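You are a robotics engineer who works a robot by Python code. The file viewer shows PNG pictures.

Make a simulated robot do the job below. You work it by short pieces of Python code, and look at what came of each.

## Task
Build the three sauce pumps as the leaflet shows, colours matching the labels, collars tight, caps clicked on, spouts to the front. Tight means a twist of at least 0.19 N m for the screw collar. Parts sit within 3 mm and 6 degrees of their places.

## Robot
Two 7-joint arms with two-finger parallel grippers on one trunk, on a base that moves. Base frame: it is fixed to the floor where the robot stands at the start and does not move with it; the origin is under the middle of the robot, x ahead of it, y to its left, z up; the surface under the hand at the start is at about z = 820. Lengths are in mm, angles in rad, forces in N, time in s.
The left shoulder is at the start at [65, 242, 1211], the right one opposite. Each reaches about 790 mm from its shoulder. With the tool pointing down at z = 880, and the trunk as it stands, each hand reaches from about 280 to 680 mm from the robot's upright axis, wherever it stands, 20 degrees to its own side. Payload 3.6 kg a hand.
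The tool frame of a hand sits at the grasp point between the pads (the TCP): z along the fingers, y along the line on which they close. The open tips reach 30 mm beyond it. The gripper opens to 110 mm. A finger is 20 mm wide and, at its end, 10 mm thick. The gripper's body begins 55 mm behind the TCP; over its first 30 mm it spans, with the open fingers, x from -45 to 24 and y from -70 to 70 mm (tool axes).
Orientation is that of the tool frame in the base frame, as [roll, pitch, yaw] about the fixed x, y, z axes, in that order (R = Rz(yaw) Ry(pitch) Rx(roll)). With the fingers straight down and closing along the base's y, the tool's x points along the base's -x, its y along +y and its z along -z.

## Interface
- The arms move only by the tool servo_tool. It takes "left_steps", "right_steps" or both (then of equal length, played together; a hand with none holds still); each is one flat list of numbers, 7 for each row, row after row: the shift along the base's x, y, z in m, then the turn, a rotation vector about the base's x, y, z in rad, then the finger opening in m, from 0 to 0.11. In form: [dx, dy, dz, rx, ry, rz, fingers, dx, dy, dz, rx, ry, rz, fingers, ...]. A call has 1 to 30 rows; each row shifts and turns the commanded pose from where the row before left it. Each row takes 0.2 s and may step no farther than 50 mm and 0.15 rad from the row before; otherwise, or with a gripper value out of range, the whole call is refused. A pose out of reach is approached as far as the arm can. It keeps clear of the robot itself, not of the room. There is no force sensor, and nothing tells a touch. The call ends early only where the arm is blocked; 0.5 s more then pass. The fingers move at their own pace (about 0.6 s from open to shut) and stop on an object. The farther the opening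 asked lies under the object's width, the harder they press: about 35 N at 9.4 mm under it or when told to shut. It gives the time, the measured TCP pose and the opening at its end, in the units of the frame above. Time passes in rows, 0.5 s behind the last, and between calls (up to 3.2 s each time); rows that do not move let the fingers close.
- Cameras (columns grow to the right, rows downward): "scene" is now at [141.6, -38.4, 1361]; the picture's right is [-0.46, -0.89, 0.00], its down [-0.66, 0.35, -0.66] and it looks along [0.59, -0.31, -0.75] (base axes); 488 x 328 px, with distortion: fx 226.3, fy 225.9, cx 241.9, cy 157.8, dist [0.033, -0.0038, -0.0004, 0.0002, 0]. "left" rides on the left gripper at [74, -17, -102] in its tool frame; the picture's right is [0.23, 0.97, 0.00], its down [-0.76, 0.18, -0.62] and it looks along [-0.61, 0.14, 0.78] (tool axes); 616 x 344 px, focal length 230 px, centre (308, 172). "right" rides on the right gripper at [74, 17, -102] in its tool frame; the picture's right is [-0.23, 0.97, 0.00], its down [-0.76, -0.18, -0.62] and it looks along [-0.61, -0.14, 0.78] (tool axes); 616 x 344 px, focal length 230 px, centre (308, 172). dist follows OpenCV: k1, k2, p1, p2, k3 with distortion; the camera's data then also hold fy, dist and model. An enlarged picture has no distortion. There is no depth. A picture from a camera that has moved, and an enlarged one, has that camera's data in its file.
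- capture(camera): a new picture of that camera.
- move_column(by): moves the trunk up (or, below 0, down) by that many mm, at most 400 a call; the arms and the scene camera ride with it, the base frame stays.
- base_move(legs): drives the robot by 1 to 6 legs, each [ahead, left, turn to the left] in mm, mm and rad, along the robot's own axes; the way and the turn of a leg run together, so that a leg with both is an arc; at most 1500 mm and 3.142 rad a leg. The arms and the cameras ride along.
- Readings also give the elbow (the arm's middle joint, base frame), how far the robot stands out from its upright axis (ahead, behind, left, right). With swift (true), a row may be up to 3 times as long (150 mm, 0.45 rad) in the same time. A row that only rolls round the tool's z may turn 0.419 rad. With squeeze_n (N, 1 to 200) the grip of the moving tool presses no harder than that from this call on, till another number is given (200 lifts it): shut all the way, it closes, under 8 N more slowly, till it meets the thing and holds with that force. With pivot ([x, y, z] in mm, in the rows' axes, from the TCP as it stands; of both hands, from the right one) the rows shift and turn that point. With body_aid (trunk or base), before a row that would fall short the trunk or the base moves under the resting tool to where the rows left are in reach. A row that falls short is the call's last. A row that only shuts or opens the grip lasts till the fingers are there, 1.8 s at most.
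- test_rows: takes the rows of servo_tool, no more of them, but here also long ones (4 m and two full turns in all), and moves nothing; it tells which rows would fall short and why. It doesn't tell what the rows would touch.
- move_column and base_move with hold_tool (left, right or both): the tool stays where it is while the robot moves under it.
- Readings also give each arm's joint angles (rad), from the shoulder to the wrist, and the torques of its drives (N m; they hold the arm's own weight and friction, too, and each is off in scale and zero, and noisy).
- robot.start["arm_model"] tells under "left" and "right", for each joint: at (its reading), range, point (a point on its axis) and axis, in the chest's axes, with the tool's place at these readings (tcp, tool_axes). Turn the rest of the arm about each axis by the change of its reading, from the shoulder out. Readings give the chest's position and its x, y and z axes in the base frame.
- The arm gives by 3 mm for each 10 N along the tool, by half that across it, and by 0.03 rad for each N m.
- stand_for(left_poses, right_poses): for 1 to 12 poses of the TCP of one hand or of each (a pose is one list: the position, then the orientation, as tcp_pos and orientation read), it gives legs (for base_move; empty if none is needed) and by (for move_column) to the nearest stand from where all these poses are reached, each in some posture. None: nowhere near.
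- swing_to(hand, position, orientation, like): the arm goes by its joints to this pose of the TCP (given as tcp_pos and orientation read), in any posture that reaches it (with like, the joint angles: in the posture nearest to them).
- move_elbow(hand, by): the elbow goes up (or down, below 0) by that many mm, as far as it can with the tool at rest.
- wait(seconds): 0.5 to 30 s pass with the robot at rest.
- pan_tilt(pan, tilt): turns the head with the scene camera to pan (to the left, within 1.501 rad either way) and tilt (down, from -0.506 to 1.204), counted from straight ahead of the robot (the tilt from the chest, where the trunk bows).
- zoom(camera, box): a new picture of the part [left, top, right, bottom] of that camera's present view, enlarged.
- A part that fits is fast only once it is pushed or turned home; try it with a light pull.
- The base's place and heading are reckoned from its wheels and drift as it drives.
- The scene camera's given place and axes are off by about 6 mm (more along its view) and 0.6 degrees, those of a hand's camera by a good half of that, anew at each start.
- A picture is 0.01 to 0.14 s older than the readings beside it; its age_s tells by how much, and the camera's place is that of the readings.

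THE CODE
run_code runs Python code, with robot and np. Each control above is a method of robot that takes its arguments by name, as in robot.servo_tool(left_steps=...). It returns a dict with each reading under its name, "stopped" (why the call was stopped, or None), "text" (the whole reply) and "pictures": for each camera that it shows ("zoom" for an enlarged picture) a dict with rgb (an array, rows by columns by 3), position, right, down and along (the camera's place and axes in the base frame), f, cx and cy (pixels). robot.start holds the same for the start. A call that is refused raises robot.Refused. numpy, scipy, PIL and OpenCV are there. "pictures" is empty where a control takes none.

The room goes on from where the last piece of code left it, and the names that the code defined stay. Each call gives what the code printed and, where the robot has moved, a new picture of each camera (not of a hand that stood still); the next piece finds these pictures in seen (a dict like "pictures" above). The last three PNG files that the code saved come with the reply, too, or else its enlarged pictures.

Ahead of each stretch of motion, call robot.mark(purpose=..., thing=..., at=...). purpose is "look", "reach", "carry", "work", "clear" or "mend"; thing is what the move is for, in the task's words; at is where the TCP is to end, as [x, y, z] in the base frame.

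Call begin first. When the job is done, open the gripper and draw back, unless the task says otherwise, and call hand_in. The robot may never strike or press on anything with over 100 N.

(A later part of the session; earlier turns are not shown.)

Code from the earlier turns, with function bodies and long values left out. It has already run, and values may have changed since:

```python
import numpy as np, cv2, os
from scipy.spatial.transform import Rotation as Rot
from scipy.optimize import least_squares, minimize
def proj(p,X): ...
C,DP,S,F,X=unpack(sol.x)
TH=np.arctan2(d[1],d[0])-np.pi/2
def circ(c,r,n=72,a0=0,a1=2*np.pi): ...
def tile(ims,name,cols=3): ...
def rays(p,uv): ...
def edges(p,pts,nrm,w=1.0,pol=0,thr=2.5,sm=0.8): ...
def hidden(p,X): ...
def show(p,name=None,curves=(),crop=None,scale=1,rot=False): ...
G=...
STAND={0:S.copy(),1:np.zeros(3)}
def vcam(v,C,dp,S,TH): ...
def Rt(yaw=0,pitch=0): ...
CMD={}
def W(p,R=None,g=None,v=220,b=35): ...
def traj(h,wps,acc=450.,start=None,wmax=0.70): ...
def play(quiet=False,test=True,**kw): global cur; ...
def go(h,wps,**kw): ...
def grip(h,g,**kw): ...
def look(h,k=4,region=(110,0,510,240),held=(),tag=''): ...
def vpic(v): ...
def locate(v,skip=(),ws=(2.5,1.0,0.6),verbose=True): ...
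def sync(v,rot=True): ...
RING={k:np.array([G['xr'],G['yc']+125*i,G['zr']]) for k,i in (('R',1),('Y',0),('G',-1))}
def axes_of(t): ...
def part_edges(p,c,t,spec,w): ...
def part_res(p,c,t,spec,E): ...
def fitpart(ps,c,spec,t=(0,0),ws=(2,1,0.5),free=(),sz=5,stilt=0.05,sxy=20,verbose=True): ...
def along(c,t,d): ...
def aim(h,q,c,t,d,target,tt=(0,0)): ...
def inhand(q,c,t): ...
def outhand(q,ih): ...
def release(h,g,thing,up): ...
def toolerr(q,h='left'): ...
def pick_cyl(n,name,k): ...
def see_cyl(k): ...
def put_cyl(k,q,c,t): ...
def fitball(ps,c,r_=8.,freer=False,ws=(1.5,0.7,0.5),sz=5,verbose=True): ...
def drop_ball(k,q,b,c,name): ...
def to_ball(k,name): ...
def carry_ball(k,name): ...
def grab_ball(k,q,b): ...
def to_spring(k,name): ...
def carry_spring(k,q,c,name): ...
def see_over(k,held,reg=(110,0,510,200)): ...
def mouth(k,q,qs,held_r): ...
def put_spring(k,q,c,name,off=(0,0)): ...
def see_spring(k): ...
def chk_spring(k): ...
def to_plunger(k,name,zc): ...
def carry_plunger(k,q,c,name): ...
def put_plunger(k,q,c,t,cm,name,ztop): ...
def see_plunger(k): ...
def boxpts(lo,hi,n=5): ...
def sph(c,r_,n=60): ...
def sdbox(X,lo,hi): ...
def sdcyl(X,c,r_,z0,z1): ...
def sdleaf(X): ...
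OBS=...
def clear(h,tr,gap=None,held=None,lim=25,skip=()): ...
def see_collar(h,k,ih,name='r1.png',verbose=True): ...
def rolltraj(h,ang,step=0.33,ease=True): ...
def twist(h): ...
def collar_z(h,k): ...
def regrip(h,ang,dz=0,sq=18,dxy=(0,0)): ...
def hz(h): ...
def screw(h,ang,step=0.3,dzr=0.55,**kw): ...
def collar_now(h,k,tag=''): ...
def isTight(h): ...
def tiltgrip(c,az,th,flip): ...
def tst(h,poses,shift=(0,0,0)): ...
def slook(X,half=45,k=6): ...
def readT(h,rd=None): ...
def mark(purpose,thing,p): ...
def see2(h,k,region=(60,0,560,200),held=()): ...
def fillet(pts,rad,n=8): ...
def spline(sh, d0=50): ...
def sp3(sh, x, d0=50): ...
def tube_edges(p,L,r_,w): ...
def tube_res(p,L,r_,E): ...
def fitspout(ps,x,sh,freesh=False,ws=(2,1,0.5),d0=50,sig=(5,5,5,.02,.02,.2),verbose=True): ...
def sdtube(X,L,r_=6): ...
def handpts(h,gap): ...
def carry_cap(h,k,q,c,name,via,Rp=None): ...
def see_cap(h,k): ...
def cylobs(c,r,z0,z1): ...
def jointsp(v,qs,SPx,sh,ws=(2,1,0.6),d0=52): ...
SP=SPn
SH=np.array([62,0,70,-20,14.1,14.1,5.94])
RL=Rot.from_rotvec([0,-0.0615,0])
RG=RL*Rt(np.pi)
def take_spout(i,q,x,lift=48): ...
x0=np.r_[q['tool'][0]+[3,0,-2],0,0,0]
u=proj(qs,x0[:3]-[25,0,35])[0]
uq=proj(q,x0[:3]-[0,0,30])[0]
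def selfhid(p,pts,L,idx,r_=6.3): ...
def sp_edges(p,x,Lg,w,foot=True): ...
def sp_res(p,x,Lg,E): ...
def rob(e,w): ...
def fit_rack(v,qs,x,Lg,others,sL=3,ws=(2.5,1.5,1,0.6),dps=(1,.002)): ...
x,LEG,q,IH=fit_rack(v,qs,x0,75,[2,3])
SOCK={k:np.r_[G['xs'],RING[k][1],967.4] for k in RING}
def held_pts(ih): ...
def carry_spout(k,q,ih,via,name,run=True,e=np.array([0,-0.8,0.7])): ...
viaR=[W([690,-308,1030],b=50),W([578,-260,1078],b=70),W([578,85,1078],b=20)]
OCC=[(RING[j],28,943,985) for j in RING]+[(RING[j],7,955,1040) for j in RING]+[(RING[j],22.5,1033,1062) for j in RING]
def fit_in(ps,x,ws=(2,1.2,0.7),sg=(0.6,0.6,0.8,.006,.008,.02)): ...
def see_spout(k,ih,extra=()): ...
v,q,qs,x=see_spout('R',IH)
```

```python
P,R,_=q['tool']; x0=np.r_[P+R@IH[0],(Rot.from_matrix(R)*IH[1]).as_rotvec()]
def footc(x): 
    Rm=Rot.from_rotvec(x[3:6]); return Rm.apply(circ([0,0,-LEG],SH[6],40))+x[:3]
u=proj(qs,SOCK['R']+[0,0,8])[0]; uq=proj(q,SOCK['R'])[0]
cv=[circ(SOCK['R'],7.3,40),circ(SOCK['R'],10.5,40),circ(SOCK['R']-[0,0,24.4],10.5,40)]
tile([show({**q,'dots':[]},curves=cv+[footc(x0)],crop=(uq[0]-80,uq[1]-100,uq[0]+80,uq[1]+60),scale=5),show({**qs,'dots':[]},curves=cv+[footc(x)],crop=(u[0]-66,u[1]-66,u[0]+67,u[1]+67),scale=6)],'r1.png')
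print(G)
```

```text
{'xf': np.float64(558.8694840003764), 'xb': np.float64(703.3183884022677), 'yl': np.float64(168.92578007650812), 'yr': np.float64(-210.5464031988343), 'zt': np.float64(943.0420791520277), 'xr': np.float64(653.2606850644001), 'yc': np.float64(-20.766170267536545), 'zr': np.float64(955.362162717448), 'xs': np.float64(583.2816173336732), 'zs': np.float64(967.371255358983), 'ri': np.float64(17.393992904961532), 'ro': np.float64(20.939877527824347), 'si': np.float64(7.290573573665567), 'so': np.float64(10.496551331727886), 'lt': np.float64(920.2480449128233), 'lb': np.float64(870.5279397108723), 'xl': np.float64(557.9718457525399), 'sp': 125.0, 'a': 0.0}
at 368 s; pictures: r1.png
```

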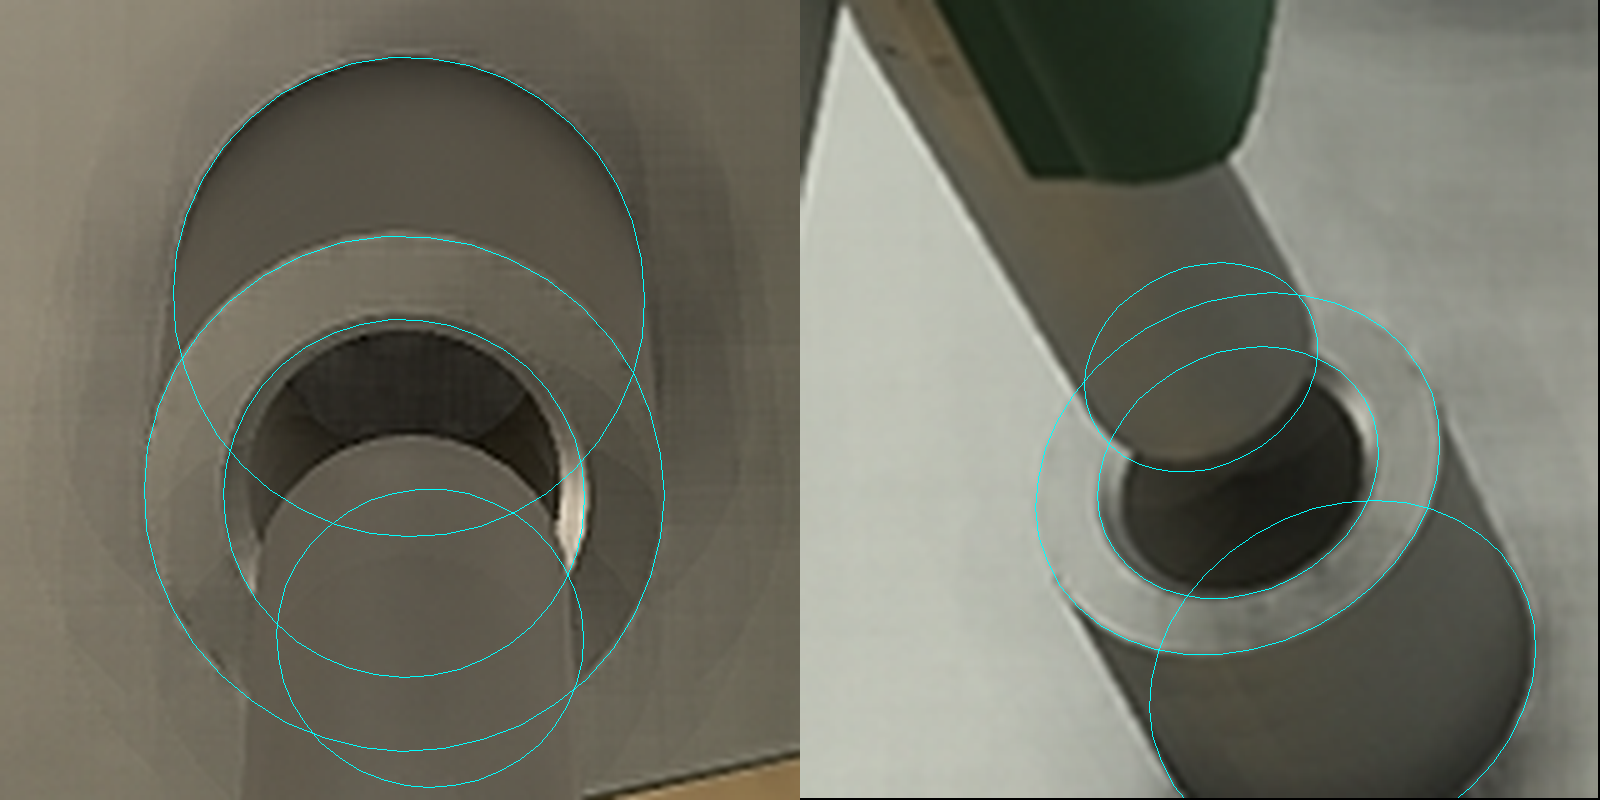

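```python
q['dots']=[]; qs['dots']=[]
x=fit_in([q,qs],x,ws=(2,1.2,0.7,0.5),sg=(2,1,2,.01,.06,.04)); print(sp3(SH,x,LEG)[0]-SOCK['R'])
def ih_of(q,x):
    P,R,_=q['tool']; return (R.T@(x[:3]-P),Rot.from_matrix(R.T)*Rot.from_rotvec(x[3:6]))
ih=ih_of(q,x); print(ih[0],(Rt(np.pi)*ih[1]).as_rotvec()*1000)
u2=proj(qs,SOCK['R']+[-15,0,35])[0]
tile([show(q,curves=cv+[footc(x)],crop=(uq[0]-80,uq[1]-100,uq[0]+80,uq[1]+60),scale=5),show(qs,curves=cv+[footc(x)],crop=(u2[0]-200,u2[1]-200,u2[0]+200,u2[1]+200),scale=2)],'r1.png')
```

```text
apex [ 581.69  103.74 1052.55] rot [ -1.17 -32.47  -1.83] moved [-0.71 -0.04  0.78] [  0.45 -13.87   2.04] n [(33, 20), (70, 20)] med [0.21, 0.19]
[ 0.8  -0.58 11.67]
[3.55 0.18 1.91] [  1.09 -30.44  -0.36]
at 368 s; pictures: r1.png
```

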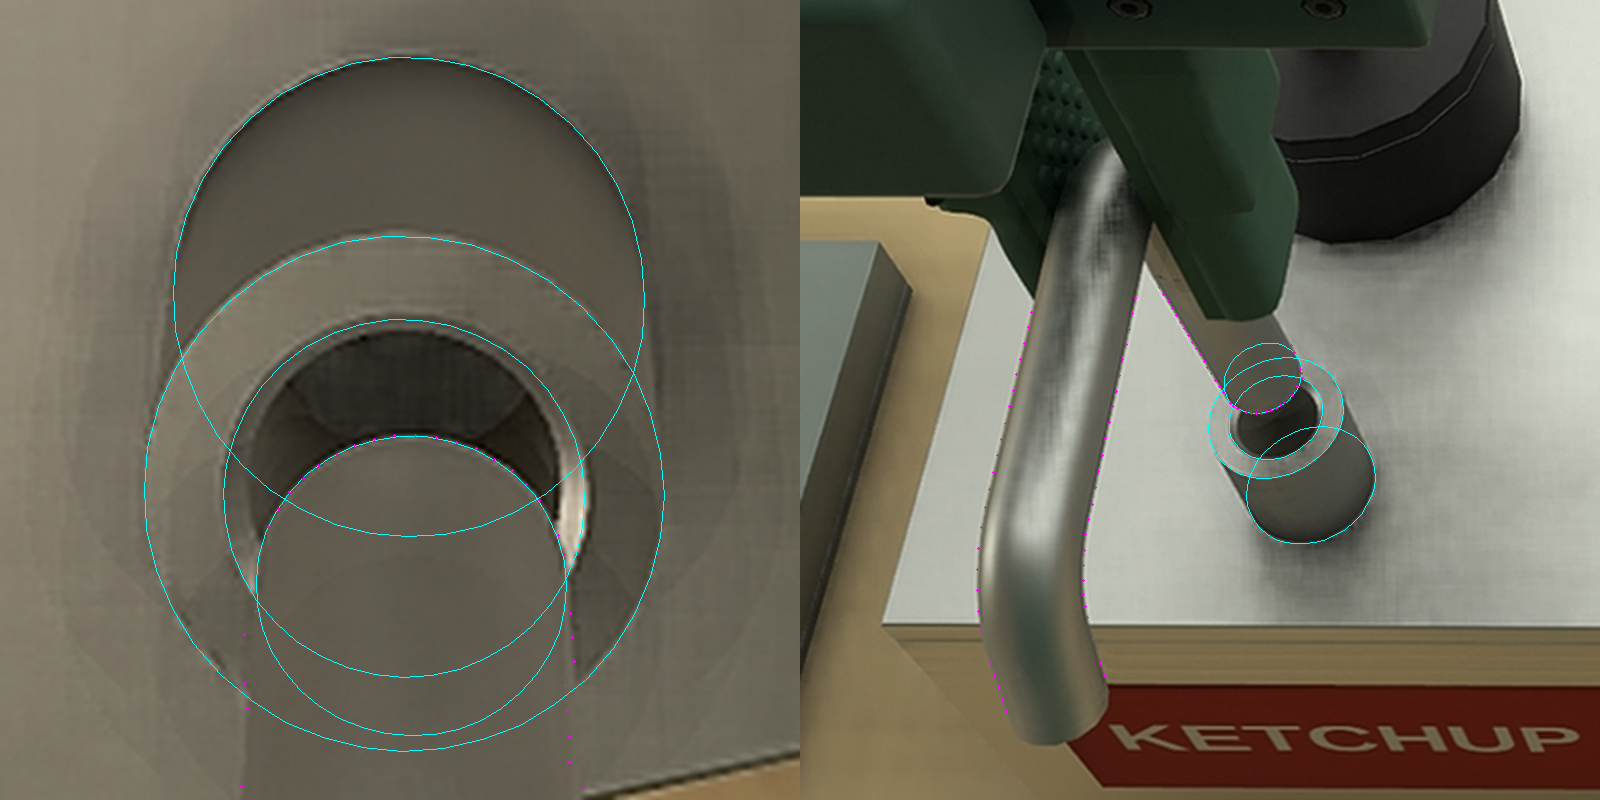

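```python
IH=ih
def see_spout(k,ih,extra=(),sg=(1,0.6,1,.008,.04,.03)):
    h='right'; P,R=readT(h); xa=P+R.apply(ih[0])
    occ=OCC+[(xa,8.2,xa[2]-LEG-1,xa[2]+7)]+[(xa-[d,0,0],7.5,xa[2]-28*(d>55)-7,xa[2]+7) for d in range(8,76,8)]+list(extra)
    v=look(h,region=(60,0,560,200),tag='spout '+k); v['occ']=occ; q=locate(v,skip=['ri','ro','si']); q['occ']=OCC
    vs=slook(SOCK[k]*[1,0.6,1]+[-5,0,40],(110,85)); vs['occ']=occ; qs=locate(vs,skip=['ri','ro']); qs['occ']=[]; qs['tool']=q['tool']; qs['held']=[]
    P,R,_=q['tool']; x0=np.r_[P+R@ih[0],(Rot.from_matrix(R)*ih[1]).as_rotvec()]
    print('  tool err',toolerr(q,h)[0],toolerr(q,h)[1]*1000,'foot-socket by hand model',sp3(SH,x0,LEG)[0]-SOCK[k])
    x=fit_in([q,qs],x0,ws=(3,2,1.2,0.7,0.5),sg=sg); print('  foot - socket',sp3(SH,x,LEG)[0]-SOCK[k])
    i2=ih_of(q,x); print('  in hand',i2[0],(Rt(np.pi)*i2[1]).as_rotvec()*1000)
    u=proj(qs,SOCK[k]+[-15,0,35])[0]; uq=proj(q,SOCK[k])[0]; cv=[circ(SOCK[k],10.5,40),footc(x)]
    tile([show(q,curves=cv,crop=(uq[0]-130,uq[1]-100,uq[0]+130,uq[1]+160),scale=3),show(qs,curves=cv,crop=(u[0]-195,u[1]-195,u[0]+195,u[1]+195),scale=2)],'r1.png')
    return v,q,qs,x
v,q,qs,x=see_spout('R',IH); print(robot.capture(camera='right')['time_s'])
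```

```text
located: dp [-0.7   0.59 -0.95] [ 0.06 -0.15 -0.2 ] n 74 med 0.19 tool [ 578.12  103.99 1054.48]
  located: dp [-0.15  0.32  0.15] [-0.51 -0.2  -0.17] n 269 med 0.10 tool 
  tool err [-1.78 -1.31  1.75] [-2.48 -1.88 -1.09] foot-socket by hand model [ 0.77 -0.53 11.7 ]
  apex [ 581.61  103.82 1052.58] rot [ -1.79 -33.31  -0.38] moved [-0.07  0.01 -0.  ] [-0.38 -0.98  1.03] n [(33, 20), (70, 21)] med [0.18, 0.16]
  foot - socket [ 0.78 -0.55 11.71]
  in hand [3.48 0.17 1.91] [  0.71 -31.43   0.67]
Traceback (most recent call last):
  File "code129", line 14, in <module>
    v,q,qs,x=see_spout('R',IH); print(robot.capture(camera='right')['time_s'])
                                      ~~~~~~~~~~~~~~~~~~~~~~~~~~~~~^^^^^^^^^^
KeyError: 'time_s'
at 368 s; pictures: r1.png
```

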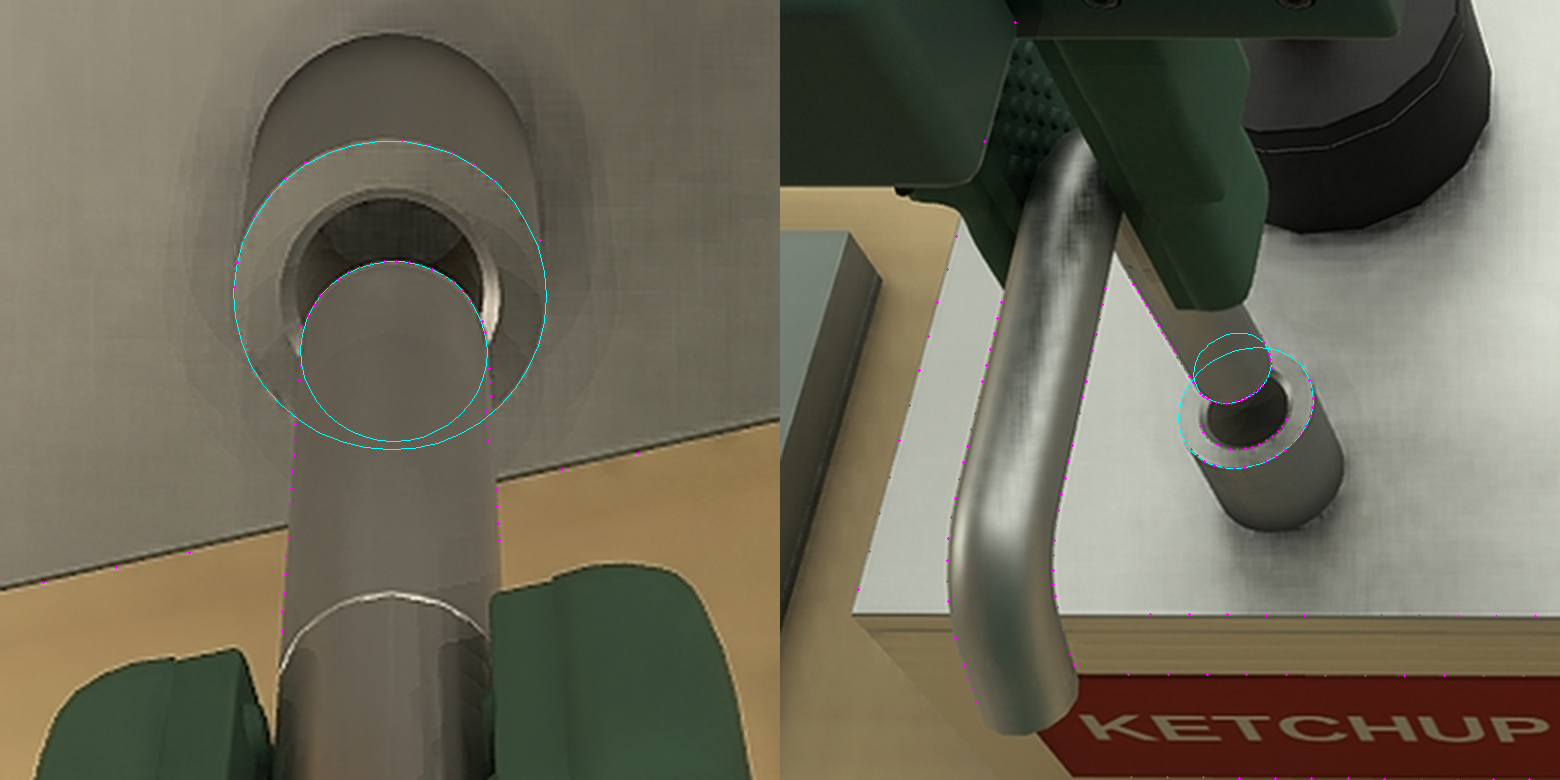

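```python
def aim_sp(q,x,target,rt=(0,0,0)):
    P,R,_=q['tool']; dR=Rot.from_rotvec(rt)*Rot.from_rotvec(x[3:6]).inv(); B=sp3(SH,x,LEG)[0]
    Pn=np.array(target)+dR.apply(P-B)
    return CMD['right'][0]+(Pn-P),dR*CMD['right'][1]
IH=ih_of(q,x)
P,R=aim_sp(q,x,SOCK['R']+[-0.3,0,2.5]); print(P-CMD['right'][0])
mark('carry','first spout into the ketchup socket',SOCK['R']+[-3,0,54])
go('right',[W(P,R,v=25)])
v,q,qs,x=see_spout('R',IH)
```

```text
[ 1.44  0.41 -9.05]
right t=369.1 at [ 580.97  105.04 1045.1 ] err [-0.37 -0.67  1.42] rot [-4. -3.  1.] gap 11.2 q [ 1.7  -0.18 -1.5   1.57  2.27 -2.01 -0.72] tq [13.19  0.37  7.4   0.21  0.    0.1  -0.06]
  located: dp [-0.64  0.06  0.01] [-0.11 -0.49 -0.15] n 78 med 0.50 tool [ 580.45  105.09 1045.06]
  located: dp [-0.17  0.29  0.13] [-0.42 -0.17 -0.19] n 266 med 0.10 tool 
  tool err [-0.89 -0.62  1.38] [-5.07 -2.8  -0.05] foot-socket by hand model [0.66 0.5  2.14]
  apex [ 583.74  104.94 1043.32] rot [-3.34 -4.05  1.17] moved [-0.13  0.02  0.27] [-0.78 -3.13  0.22] n [(30, 22), (76, 15)] med [0.14, 0.16]
  foot - socket [0.75 0.46 2.41]
  in hand [3.34 0.15 1.64] [ -0.08 -34.56   0.87]
at 369 s; pictures: scene, right, r1.png
```

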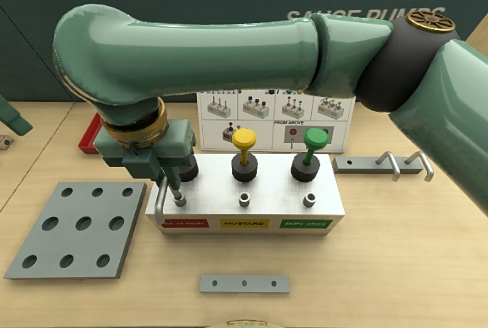

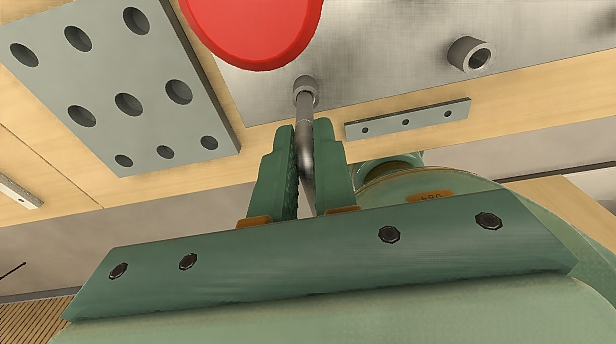

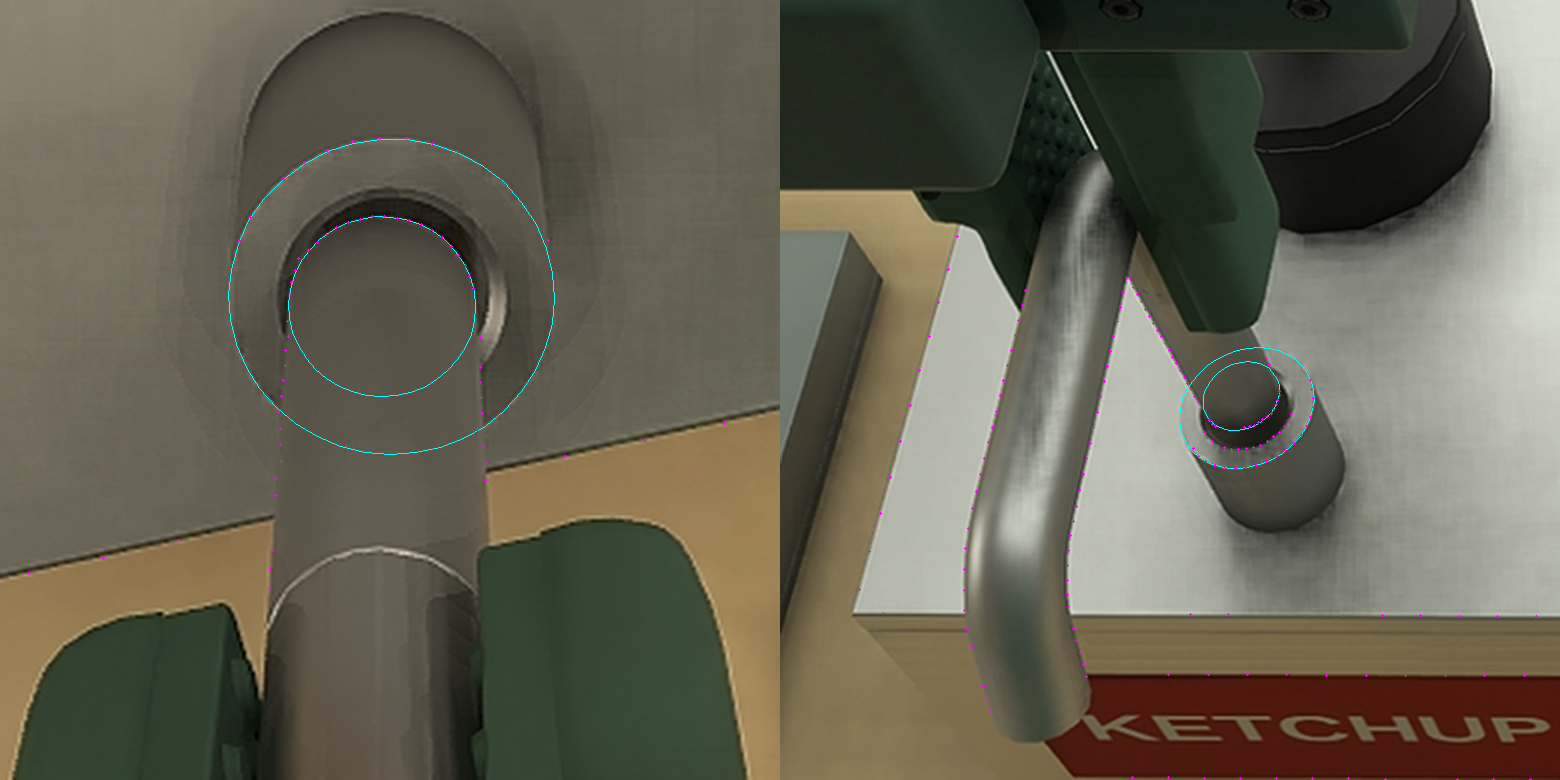

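```python
IH=ih_of(q,x)
Pc=CMD['right'][0].copy()
go('right',[W(Pc+[-0.75,-0.45,-1.2],v=10,b=0.6),W(Pc+[-0.75,-0.45,-11.5],v=18)])
def see_in(k,ih,extra=(),sg=(1,0.6,1.5,.008,.04,.03),name='r1.png'):
    h='right'; P,R=readT(h); xa=P+R.apply(ih[0])
    occ=OCC+[(xa,8.2,966,xa[2]+7)]+[(xa-[d,0,0],7.5,xa[2]-28*(d>55)-7,xa[2]+7) for d in range(8,76,8)]+list(extra)
    v=look(h,region=(60,0,560,200),tag='spout '+k); v['occ']=occ; q=locate(v,skip=['ri','ro','si']); q['occ']=OCC+[(SOCK[k],11,940,968.5)]
    vs=slook(SOCK[k]*[1,0.6,1]+[-5,0,40],(110,85)); vs['occ']=occ; qs=locate(vs,skip=['ri','ro']); qs['occ']=[(SOCK[k],11,940,968.5)]; qs['tool']=q['tool']; qs['held']=[]
    P,R,_=q['tool']; x0=np.r_[P+R@ih[0],(Rot.from_matrix(R)*ih[1]).as_rotvec()]
    print('  tool err',toolerr(q,h)[0],toolerr(q,h)[1]*1000,'foot-socket by hand model',sp3(SH,x0,LEG)[0]-SOCK[k])
    x=fit_in([q,qs],x0,ws=(3,2,1.2,0.7,0.5),sg=sg); print('  foot - socket',sp3(SH,x,LEG)[0]-SOCK[k])
    i2=ih_of(q,x); print('  in hand',i2[0],(Rt(np.pi)*i2[1]).as_rotvec()*1000)
    u=proj(qs,SOCK[k]+[-15,0,35])[0]; uq=proj(q,SOCK[k])[0]; cv=[circ(SOCK[k],10.5,40)]
    tile([show(q,curves=cv,crop=(uq[0]-130,uq[1]-100,uq[0]+130,uq[1]+160),scale=3),show(qs,curves=cv,crop=(u[0]-195,u[1]-195,u[0]+195,u[1]+195),scale=2)],name)
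    return v,q,qs,x
v,q,qs,x=see_in('R',IH)
```

```text
right t=370.2 at [ 580.09  105.32 1034.3 ] err [-0.5   0.05  2.12] rot [-4. -3.  1.] gap 11.2 q [ 1.68 -0.18 -1.51  1.58  2.24 -2.   -0.72] tq [13.09 -0.82  7.43  0.36  0.06  0.18 -0.06]
  located: dp [-1.57  0.15 -0.4 ] [ 0.09 -0.29  0.13] n 68 med 0.47 tool [ 579.58  104.87 1033.88]
  located: dp [-0.17  0.3   0.13] [-0.42 -0.27 -0.14] n 260 med 0.10 tool 
  tool err [-1.01 -0.39  1.7 ] [-4.53 -3.33 -0.22] foot-socket by hand model [-0.08  0.28 -8.77]
  apex [ 582.82  104.56 1032.72] rot [0.81 0.03 2.27] moved [-0.05 -0.16  0.58] [3.62 4.61 1.27] n [(26, 0), (64, 0)] med [0.52, 0.1]
  foot - socket [-0.46  0.38 -8.2 ]
  in hand [3.28 0.31 1.07] [  3.52 -29.95   2.2 ]
at 370 s; pictures: scene, right, r1.png
```

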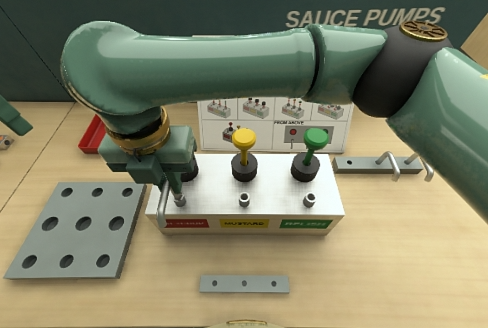

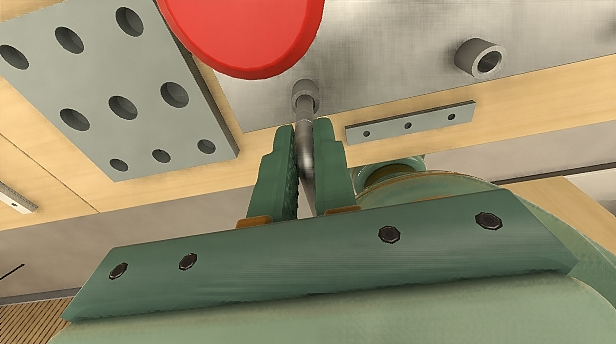

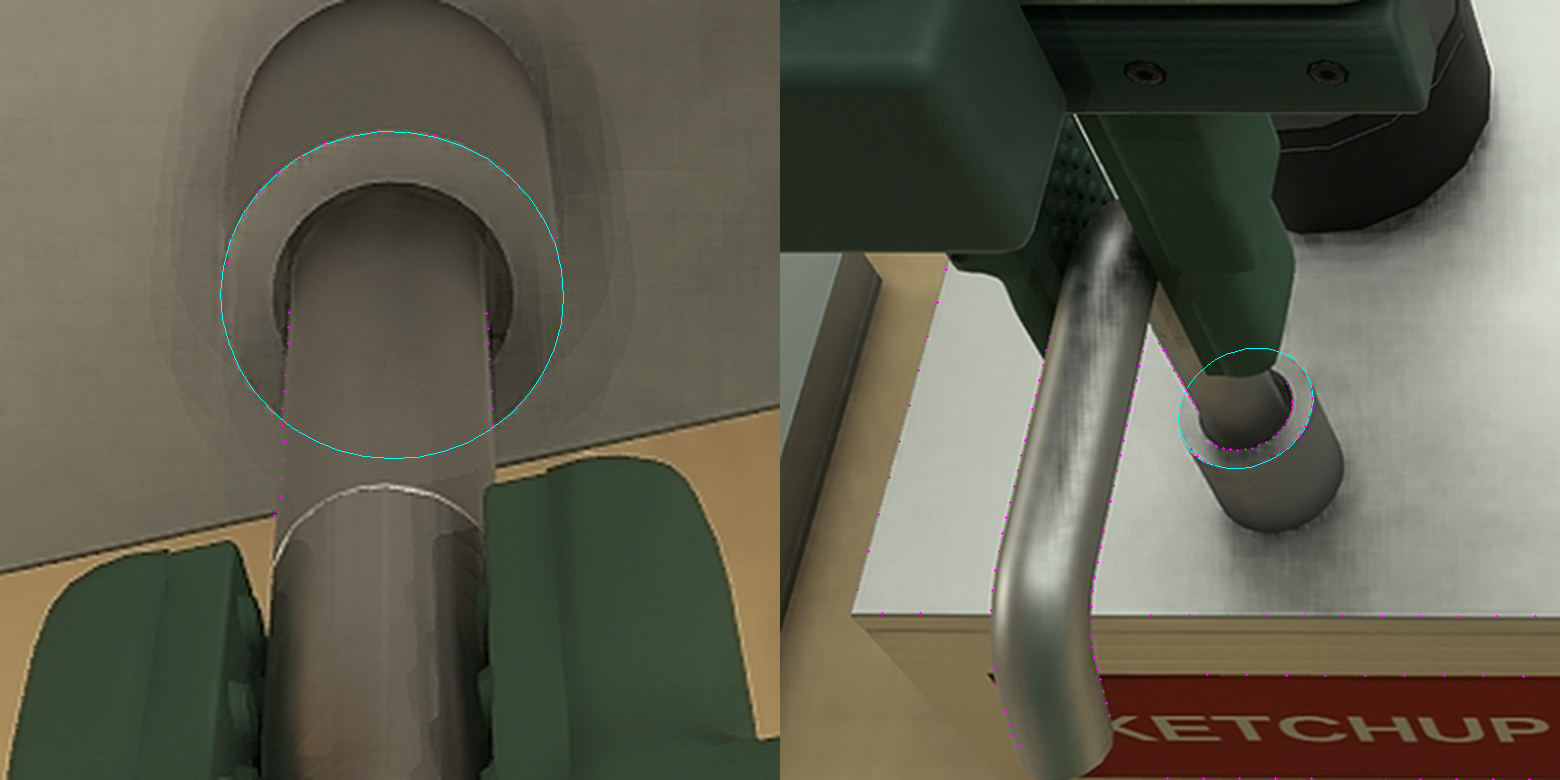

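```python
Pc=CMD['right'][0].copy()
clear('right',[[Pc+[0,0,-20],CMD['right'][1],0.04]],lim=45)
mark('work','push the first spout home',SOCK['R']+[-3,0,54])
go('right',[W(Pc+[0.2,-0.3,-15.5],v=22)])
v,q,qs,x=see_in('R',IH)
```

```text
clearance 1 rows {('fing', 'box'): (38.8, 0), ('fing', 'sockR'): (16.4, 0), ('fing', 'colR'): (39.5, 0), ('fing', 'topR'): (41.9, 0), ('body', 'topR'): (27.3, 0), ('cam', 'stemR'): (43.5, 0), ('cam', 'topR'): (27.9, 0)}
right t=371.4 at [ 579.54  103.56 1021.3 ] err [-1.25 -1.41  4.62] rot [-0. -4. -3.] gap 11.2 q [ 1.64 -0.17 -1.52  1.59  2.2  -1.98 -0.73] tq [12.35 -0.54  5.18 -0.11 -0.04  0.03 -0.07]
  located: dp [-0.58  0.26 -0.11] [ 0.17 -0.38  1.01] n 62 med 0.52 tool [ 579.66  104.04 1019.92]
  located: dp [-0.09  0.22  0.31] [-0.32  0.04  0.18] n 252 med 0.08 tool 
  tool err [-1.13 -0.93  3.24] [ 1.58 -3.54 -2.1 ] foot-socket by hand model [  0.02  -0.1  -22.74]
  apex [ 583.01  103.8  1018.35] rot [ 5.77 -2.35  0.87] moved [ 0.06 -0.09  0.17] [2.46 2.44 1.74] n [(11, 0), (54, 0)] med [0.23, 0.12]
  foot - socket [ -0.1   -0.01 -22.57]
  in hand [3.4  0.23 1.47] [  2.35 -32.11   2.64]
at 371 s; pictures: scene, right, r1.png
```

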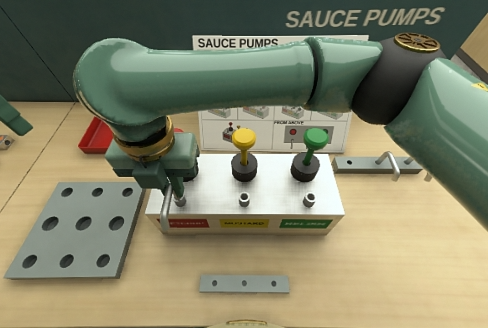

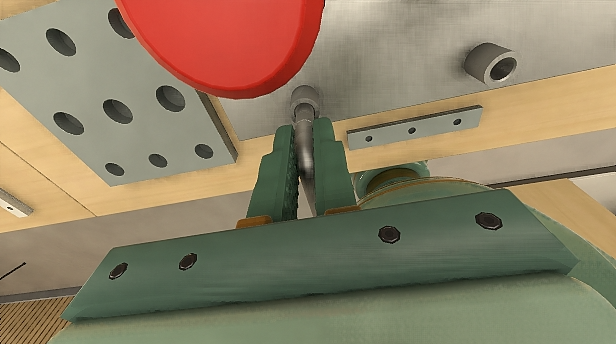

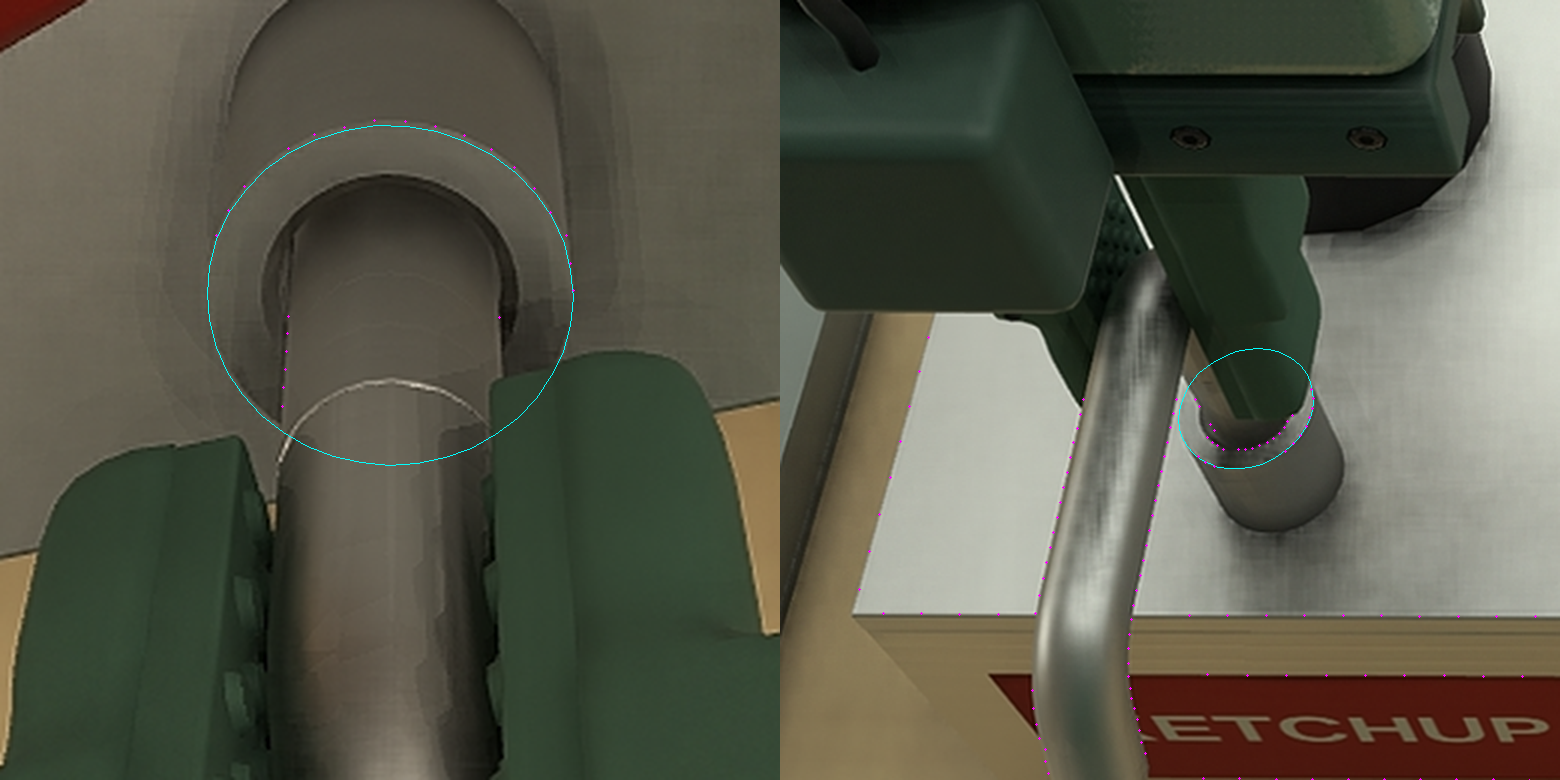

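```python
Pc=CMD['right'][0].copy()
go('right',[W(Pc+[0,0,-4.5],v=15)])
v,q,qs,x=see_in('R',IH)
```

```text
right t=372.0 at [ 579.41  103.61 1021.2 ] err [-1.38 -1.35  9.02] rot [ 2. -5. -3.] gap 11.2 q [ 1.64 -0.17 -1.52  1.59  2.19 -1.98 -0.74] tq [ 8.53 -0.73  1.9  -0.47 -0.33  0.17 -0.06]
  located: dp [-0.33  0.62 -1.04] [ 0.47 -0.51  0.88] n 66 med 0.37 tool [ 579.42  104.08 1020.02]
  located: dp [-0.1   0.24  0.2 ] [-0.4  -0.01  0.16] n 253 med 0.09 tool 
  tool err [-1.37 -0.89  7.84] [ 2.83 -6.27 -1.07] foot-socket by hand model [ -0.01   0.04 -22.63]
  apex [ 582.84  103.85 1018.41] rot [ 7.41 -2.58  1.96] moved [ 0.13 -0.09  0.12] [2.86 4.94 1.81] n [(11, 0), (51, 0)] med [0.19, 0.1]
  foot - socket [ -0.25   0.16 -22.5 ]
  in hand [3.47 0.24 1.52] [  2.75 -29.61   2.7 ]
at 372 s; pictures: scene, r1.png
```

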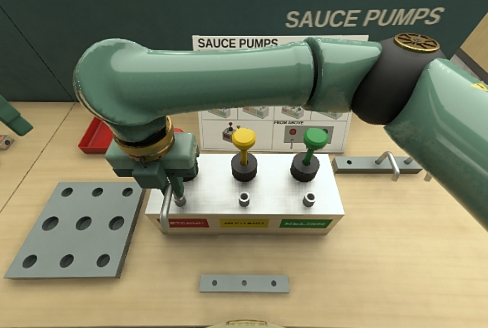

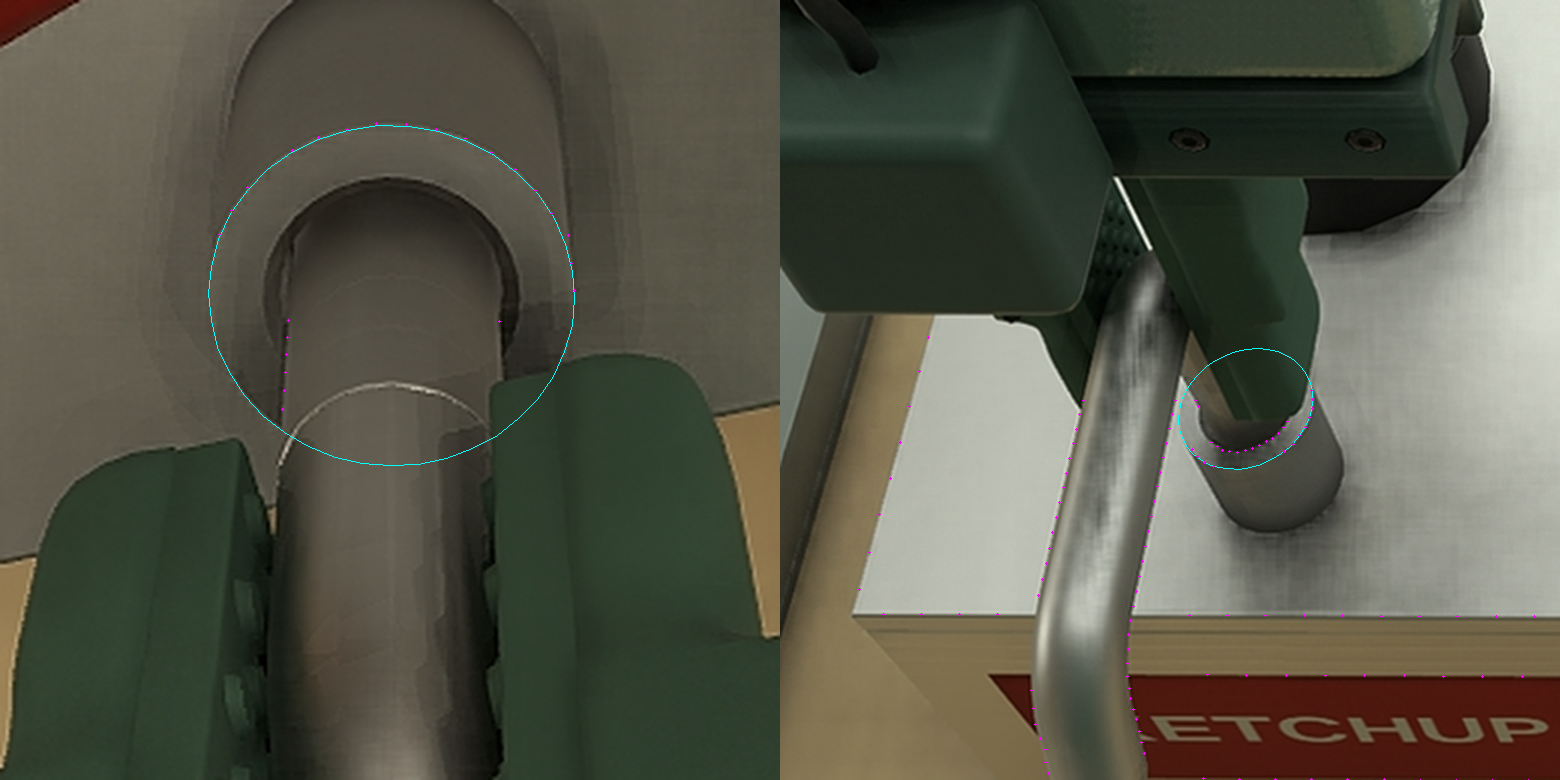

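```python
Pc=CMD['right'][0].copy()
mark('work','light pull on the first spout',SOCK['R']+[-3,0,55])
go('right',[W(Pc+[0,0,9.5],v=25)])
v,q,qs,x=see_in('R',IH)
```

```text
right t=373.0 at [ 579.71  104.18 1023.6 ] err [-1.08 -0.79  1.92] rot [-0. -4. -3.] gap 11.2 q [ 1.65 -0.17 -1.52  1.59  2.2  -1.98 -0.73] tq [13.09 -1.09  7.5   0.03  0.1   0.03 -0.08]
  located: dp [-0.58  1.09 -0.36] [ 0.41 -0.28  0.36] n 57 med 0.46 tool [ 579.68  104.48 1023.03]
  located: dp [-0.16  0.31  0.15] [-0.36 -0.23 -0.08] n 255 med 0.11 tool 
  tool err [-1.11 -0.48  1.35] [ 0.73 -4.   -2.23] foot-socket by hand model [  0.08   0.28 -19.63]
  apex [ 583.1   104.26 1021.48] rot [6.02 5.09 1.6 ] moved [ 0.12 -0.08  0.2 ] [ 3.57 10.34  2.6 ] n [(15, 0), (55, 0)] med [0.39, 0.08]
  foot - socket [ -0.56   0.46 -19.43]
  in hand [3.46 0.22 1.44] [  3.44 -24.21   3.51]
at 373 s; pictures: scene, right, r1.png
```

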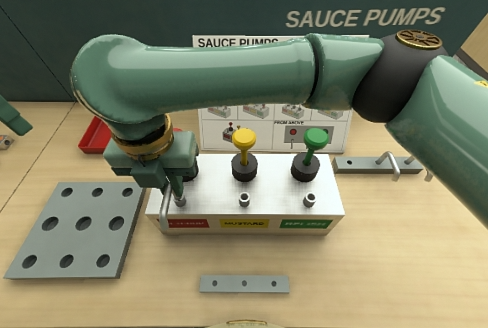

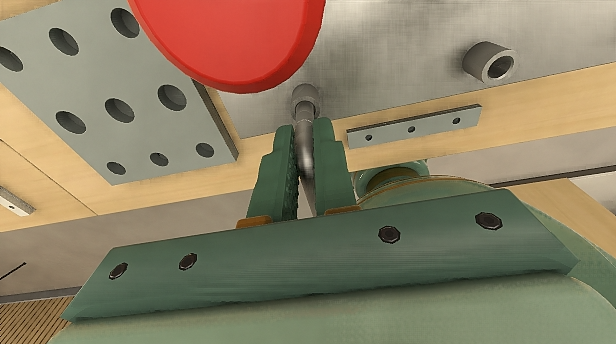

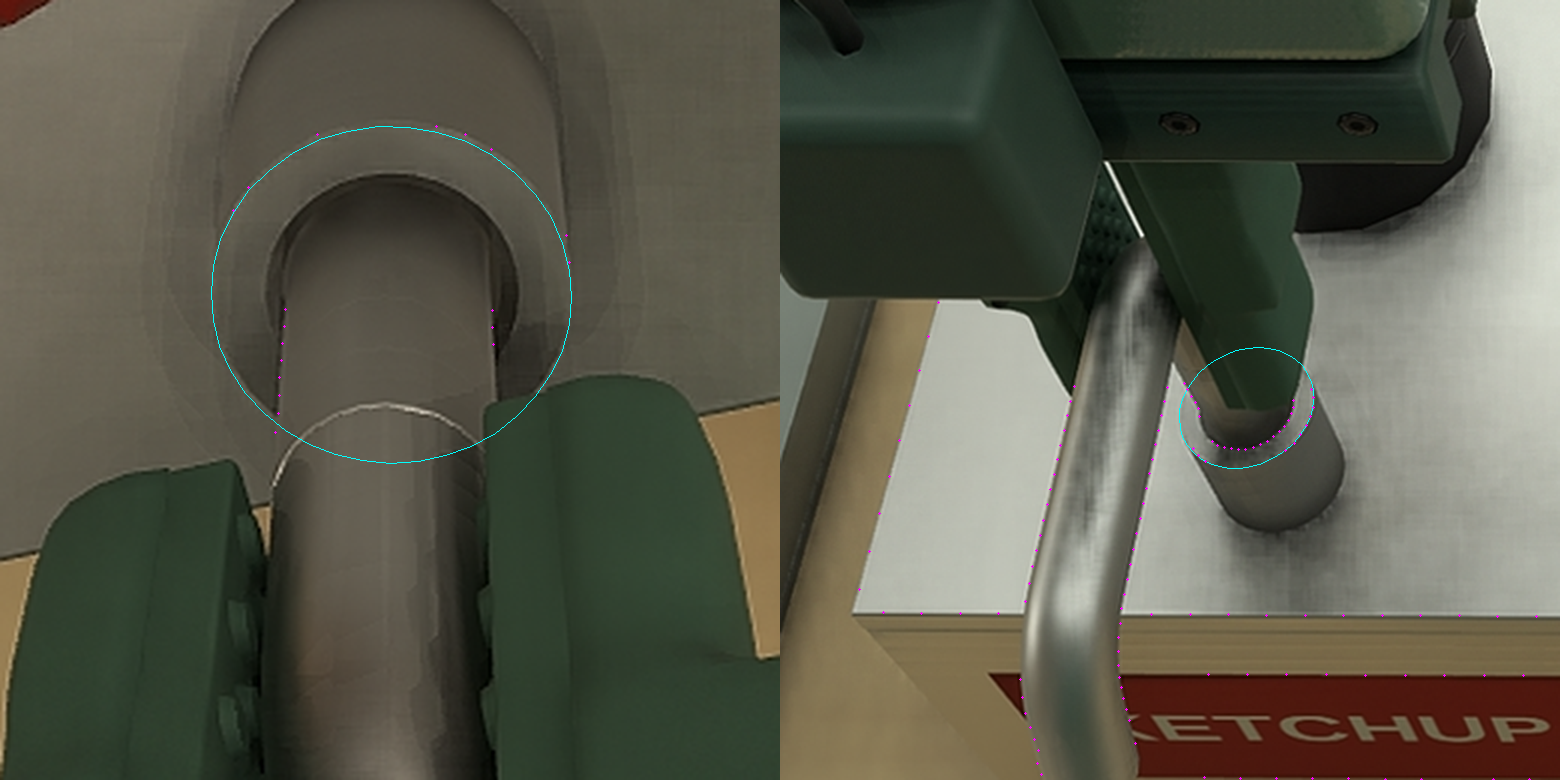

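```python
mark('work','push the first spout home',SOCK['R']+[-3,0,52])
go('right',[W(Pc+[0,0,-3.5],v=20)])
v,q,qs,x=see_in('R',IH)
```

```text
right t=374.0 at [ 579.83  104.66 1019.6 ] err [-0.96 -0.3  10.92] rot [ 3. -7. -1.] gap 11.2 q [ 1.63 -0.17 -1.51  1.58  2.19 -2.   -0.72] tq [ 6.27 -0.31  0.3  -0.37 -0.28  0.34 -0.12]
  located: dp [-0.57  0.48 -0.08] [ 0.04 -0.71 -0.08] n 61 med 0.62 tool [ 579.64  104.57 1019.63]
  located: dp [-0.08  0.2   0.35] [-0.38 -0.04  0.26] n 250 med 0.08 tool 
  tool err [-1.15 -0.4  10.95] [ 2.36 -8.6  -1.44] foot-socket by hand model [  0.38   0.49 -23.  ]
  apex [ 583.19  104.28 1018.41] rot [7.73 3.61 1.08] moved [ 0.26 -0.14  0.51] [ 3.65 13.46  1.3 ] n [(10, 0), (51, 0)] med [0.21, 0.09]
  foot - socket [ -0.36   0.61 -22.5 ]
  in hand [3.58 0.29 1.13] [  3.55 -21.09   2.18]
at 374 s; pictures: scene, right, r1.png
```

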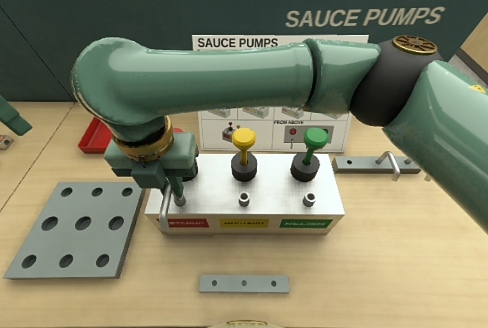

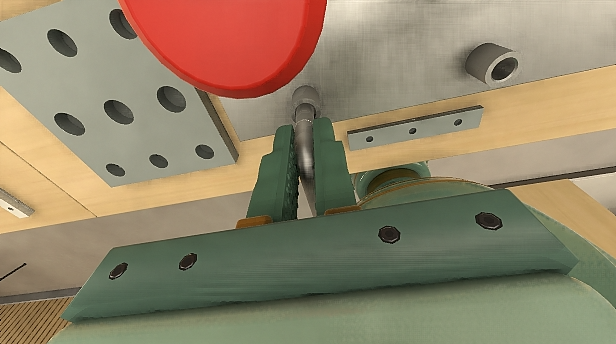

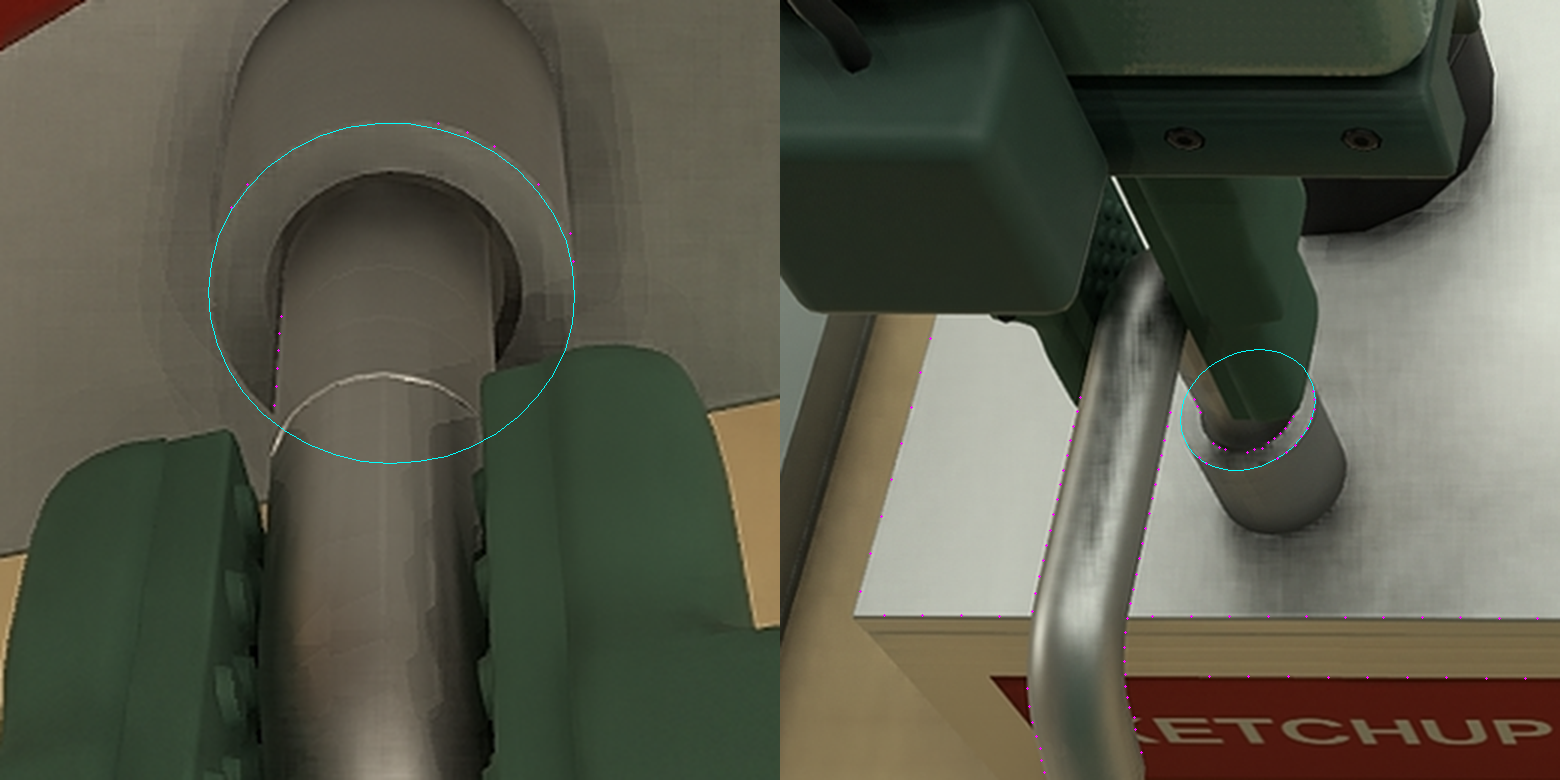

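```python
def spobs(x):
    L=sp3(SH,x,LEG)
    return lambda X: np.linalg.norm(X[:,None]-L[None],axis=2).min(1)-6
def release_and_next(k,i,ease):
    h='right'; P1=CMD[h][0]+[0,0,ease]
    mark('clear','spout in its socket',P1+[0,0,52])
    go(h,[W(P1,v=40)],quiet=True); grip(h,0.036,quiet=True)
    OBS['put'+k]=spobs(np.r_[SOCK[k]+[0,0,51],0,0,0])
    g=SP[i][:3]+RL.apply([-3,0,2])+[0.6,0.6,-0.6]
    wps=[W(P1+[0,0,58],b=22),W([580,-250,1080],Rt(np.pi),b=70),W(g+[-25,10,115],RG,b=50),W(g+RL.apply([0,0,45]),RG,b=20),W(g,RG,v=90)]
    tr=traj(h,wps); clear(h,tr,lim=25)
    mark('reach','next spout',SP[i][:3]+RL.apply([-3,0,2])); play(right=tr)
    return g
g=release_and_next('R',2,8.0)
v=look('right',region=(200,0,616,230),tag='spout 2'); q=vpic(v); print(q['tool'][0]-(SP[2][:3]+RL.apply([-3,0,2])))
def check_put(k,name='r1.png',x0=None):
    vs=slook(SOCK[k]*[1,0.6,1]+[-5,0,40],(110,85)); occ=list(OCC)
    for j in PUT:
        xa=SOCK[j]+[0,0,51]; occ+=[(xa,8.2,966,xa[2]+7)]+[(xa-[d,0,0],8.5,xa[2]-28*(d>55)-9,xa[2]+7) for d in range(8,76,8)]
    vs['occ']=occ; qs=locate(vs,skip=['ri','ro']); qs['occ']=[(SOCK[k],11,940,968.5)]
    x=fit_in([qs],np.r_[SOCK[k]+[-1,0,51],0,-0.02,0] if x0 is None else x0,ws=(3,2,1.2,0.7,0.5),sg=(1.5,1,0.5,.03,.04,.06)); print('  foot - socket',sp3(SH,x,LEG)[0]-SOCK[k],'deg',np.degrees(x[3:]))
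    u=proj(qs,SOCK[k]+[-15,0,35])[0]; return x,show(qs,name,crop=(u[0]-195,u[1]-195,u[0]+195,u[1]+195),scale=2)
PUT=['R']; xR,_=check_put('R')
```

```text
clearance 20 rows {('fing', 'putR'): (11.2, 0), ('fing', 'sp2'): (11.7, 17), ('fing', 'sprack'): (24.0, 19)}
right t=380.1 at [ 741.5  -381.65  901.9 ] err [-0.64 -1.12  1.38] rot [ 1. -1. -2.] gap 36.2 q [ 1.1   1.   -1.13  1.63  1.77 -1.76 -2.02] tq [12.31  5.83  6.76  1.96 -0.14  0.13 -0.01]
[ 0.2  -0.8   0.54]
  located: dp [-0.1   0.31  0.13] [-0.43 -0.15 -0.18] n 278 med 0.09 tool 
  apex [ 580.9   104.35 1018.38] rot [ -5.15 -30.6    2.21] moved [-1.38  0.11 -0.02] [ -5.15 -10.6    2.21] n [(98, 0)] med [0.09]
  foot - socket [ -0.13  -0.26 -22.5 ] deg [-0.29 -1.75  0.13]
at 380 s; pictures: scene, right, r1.png
```

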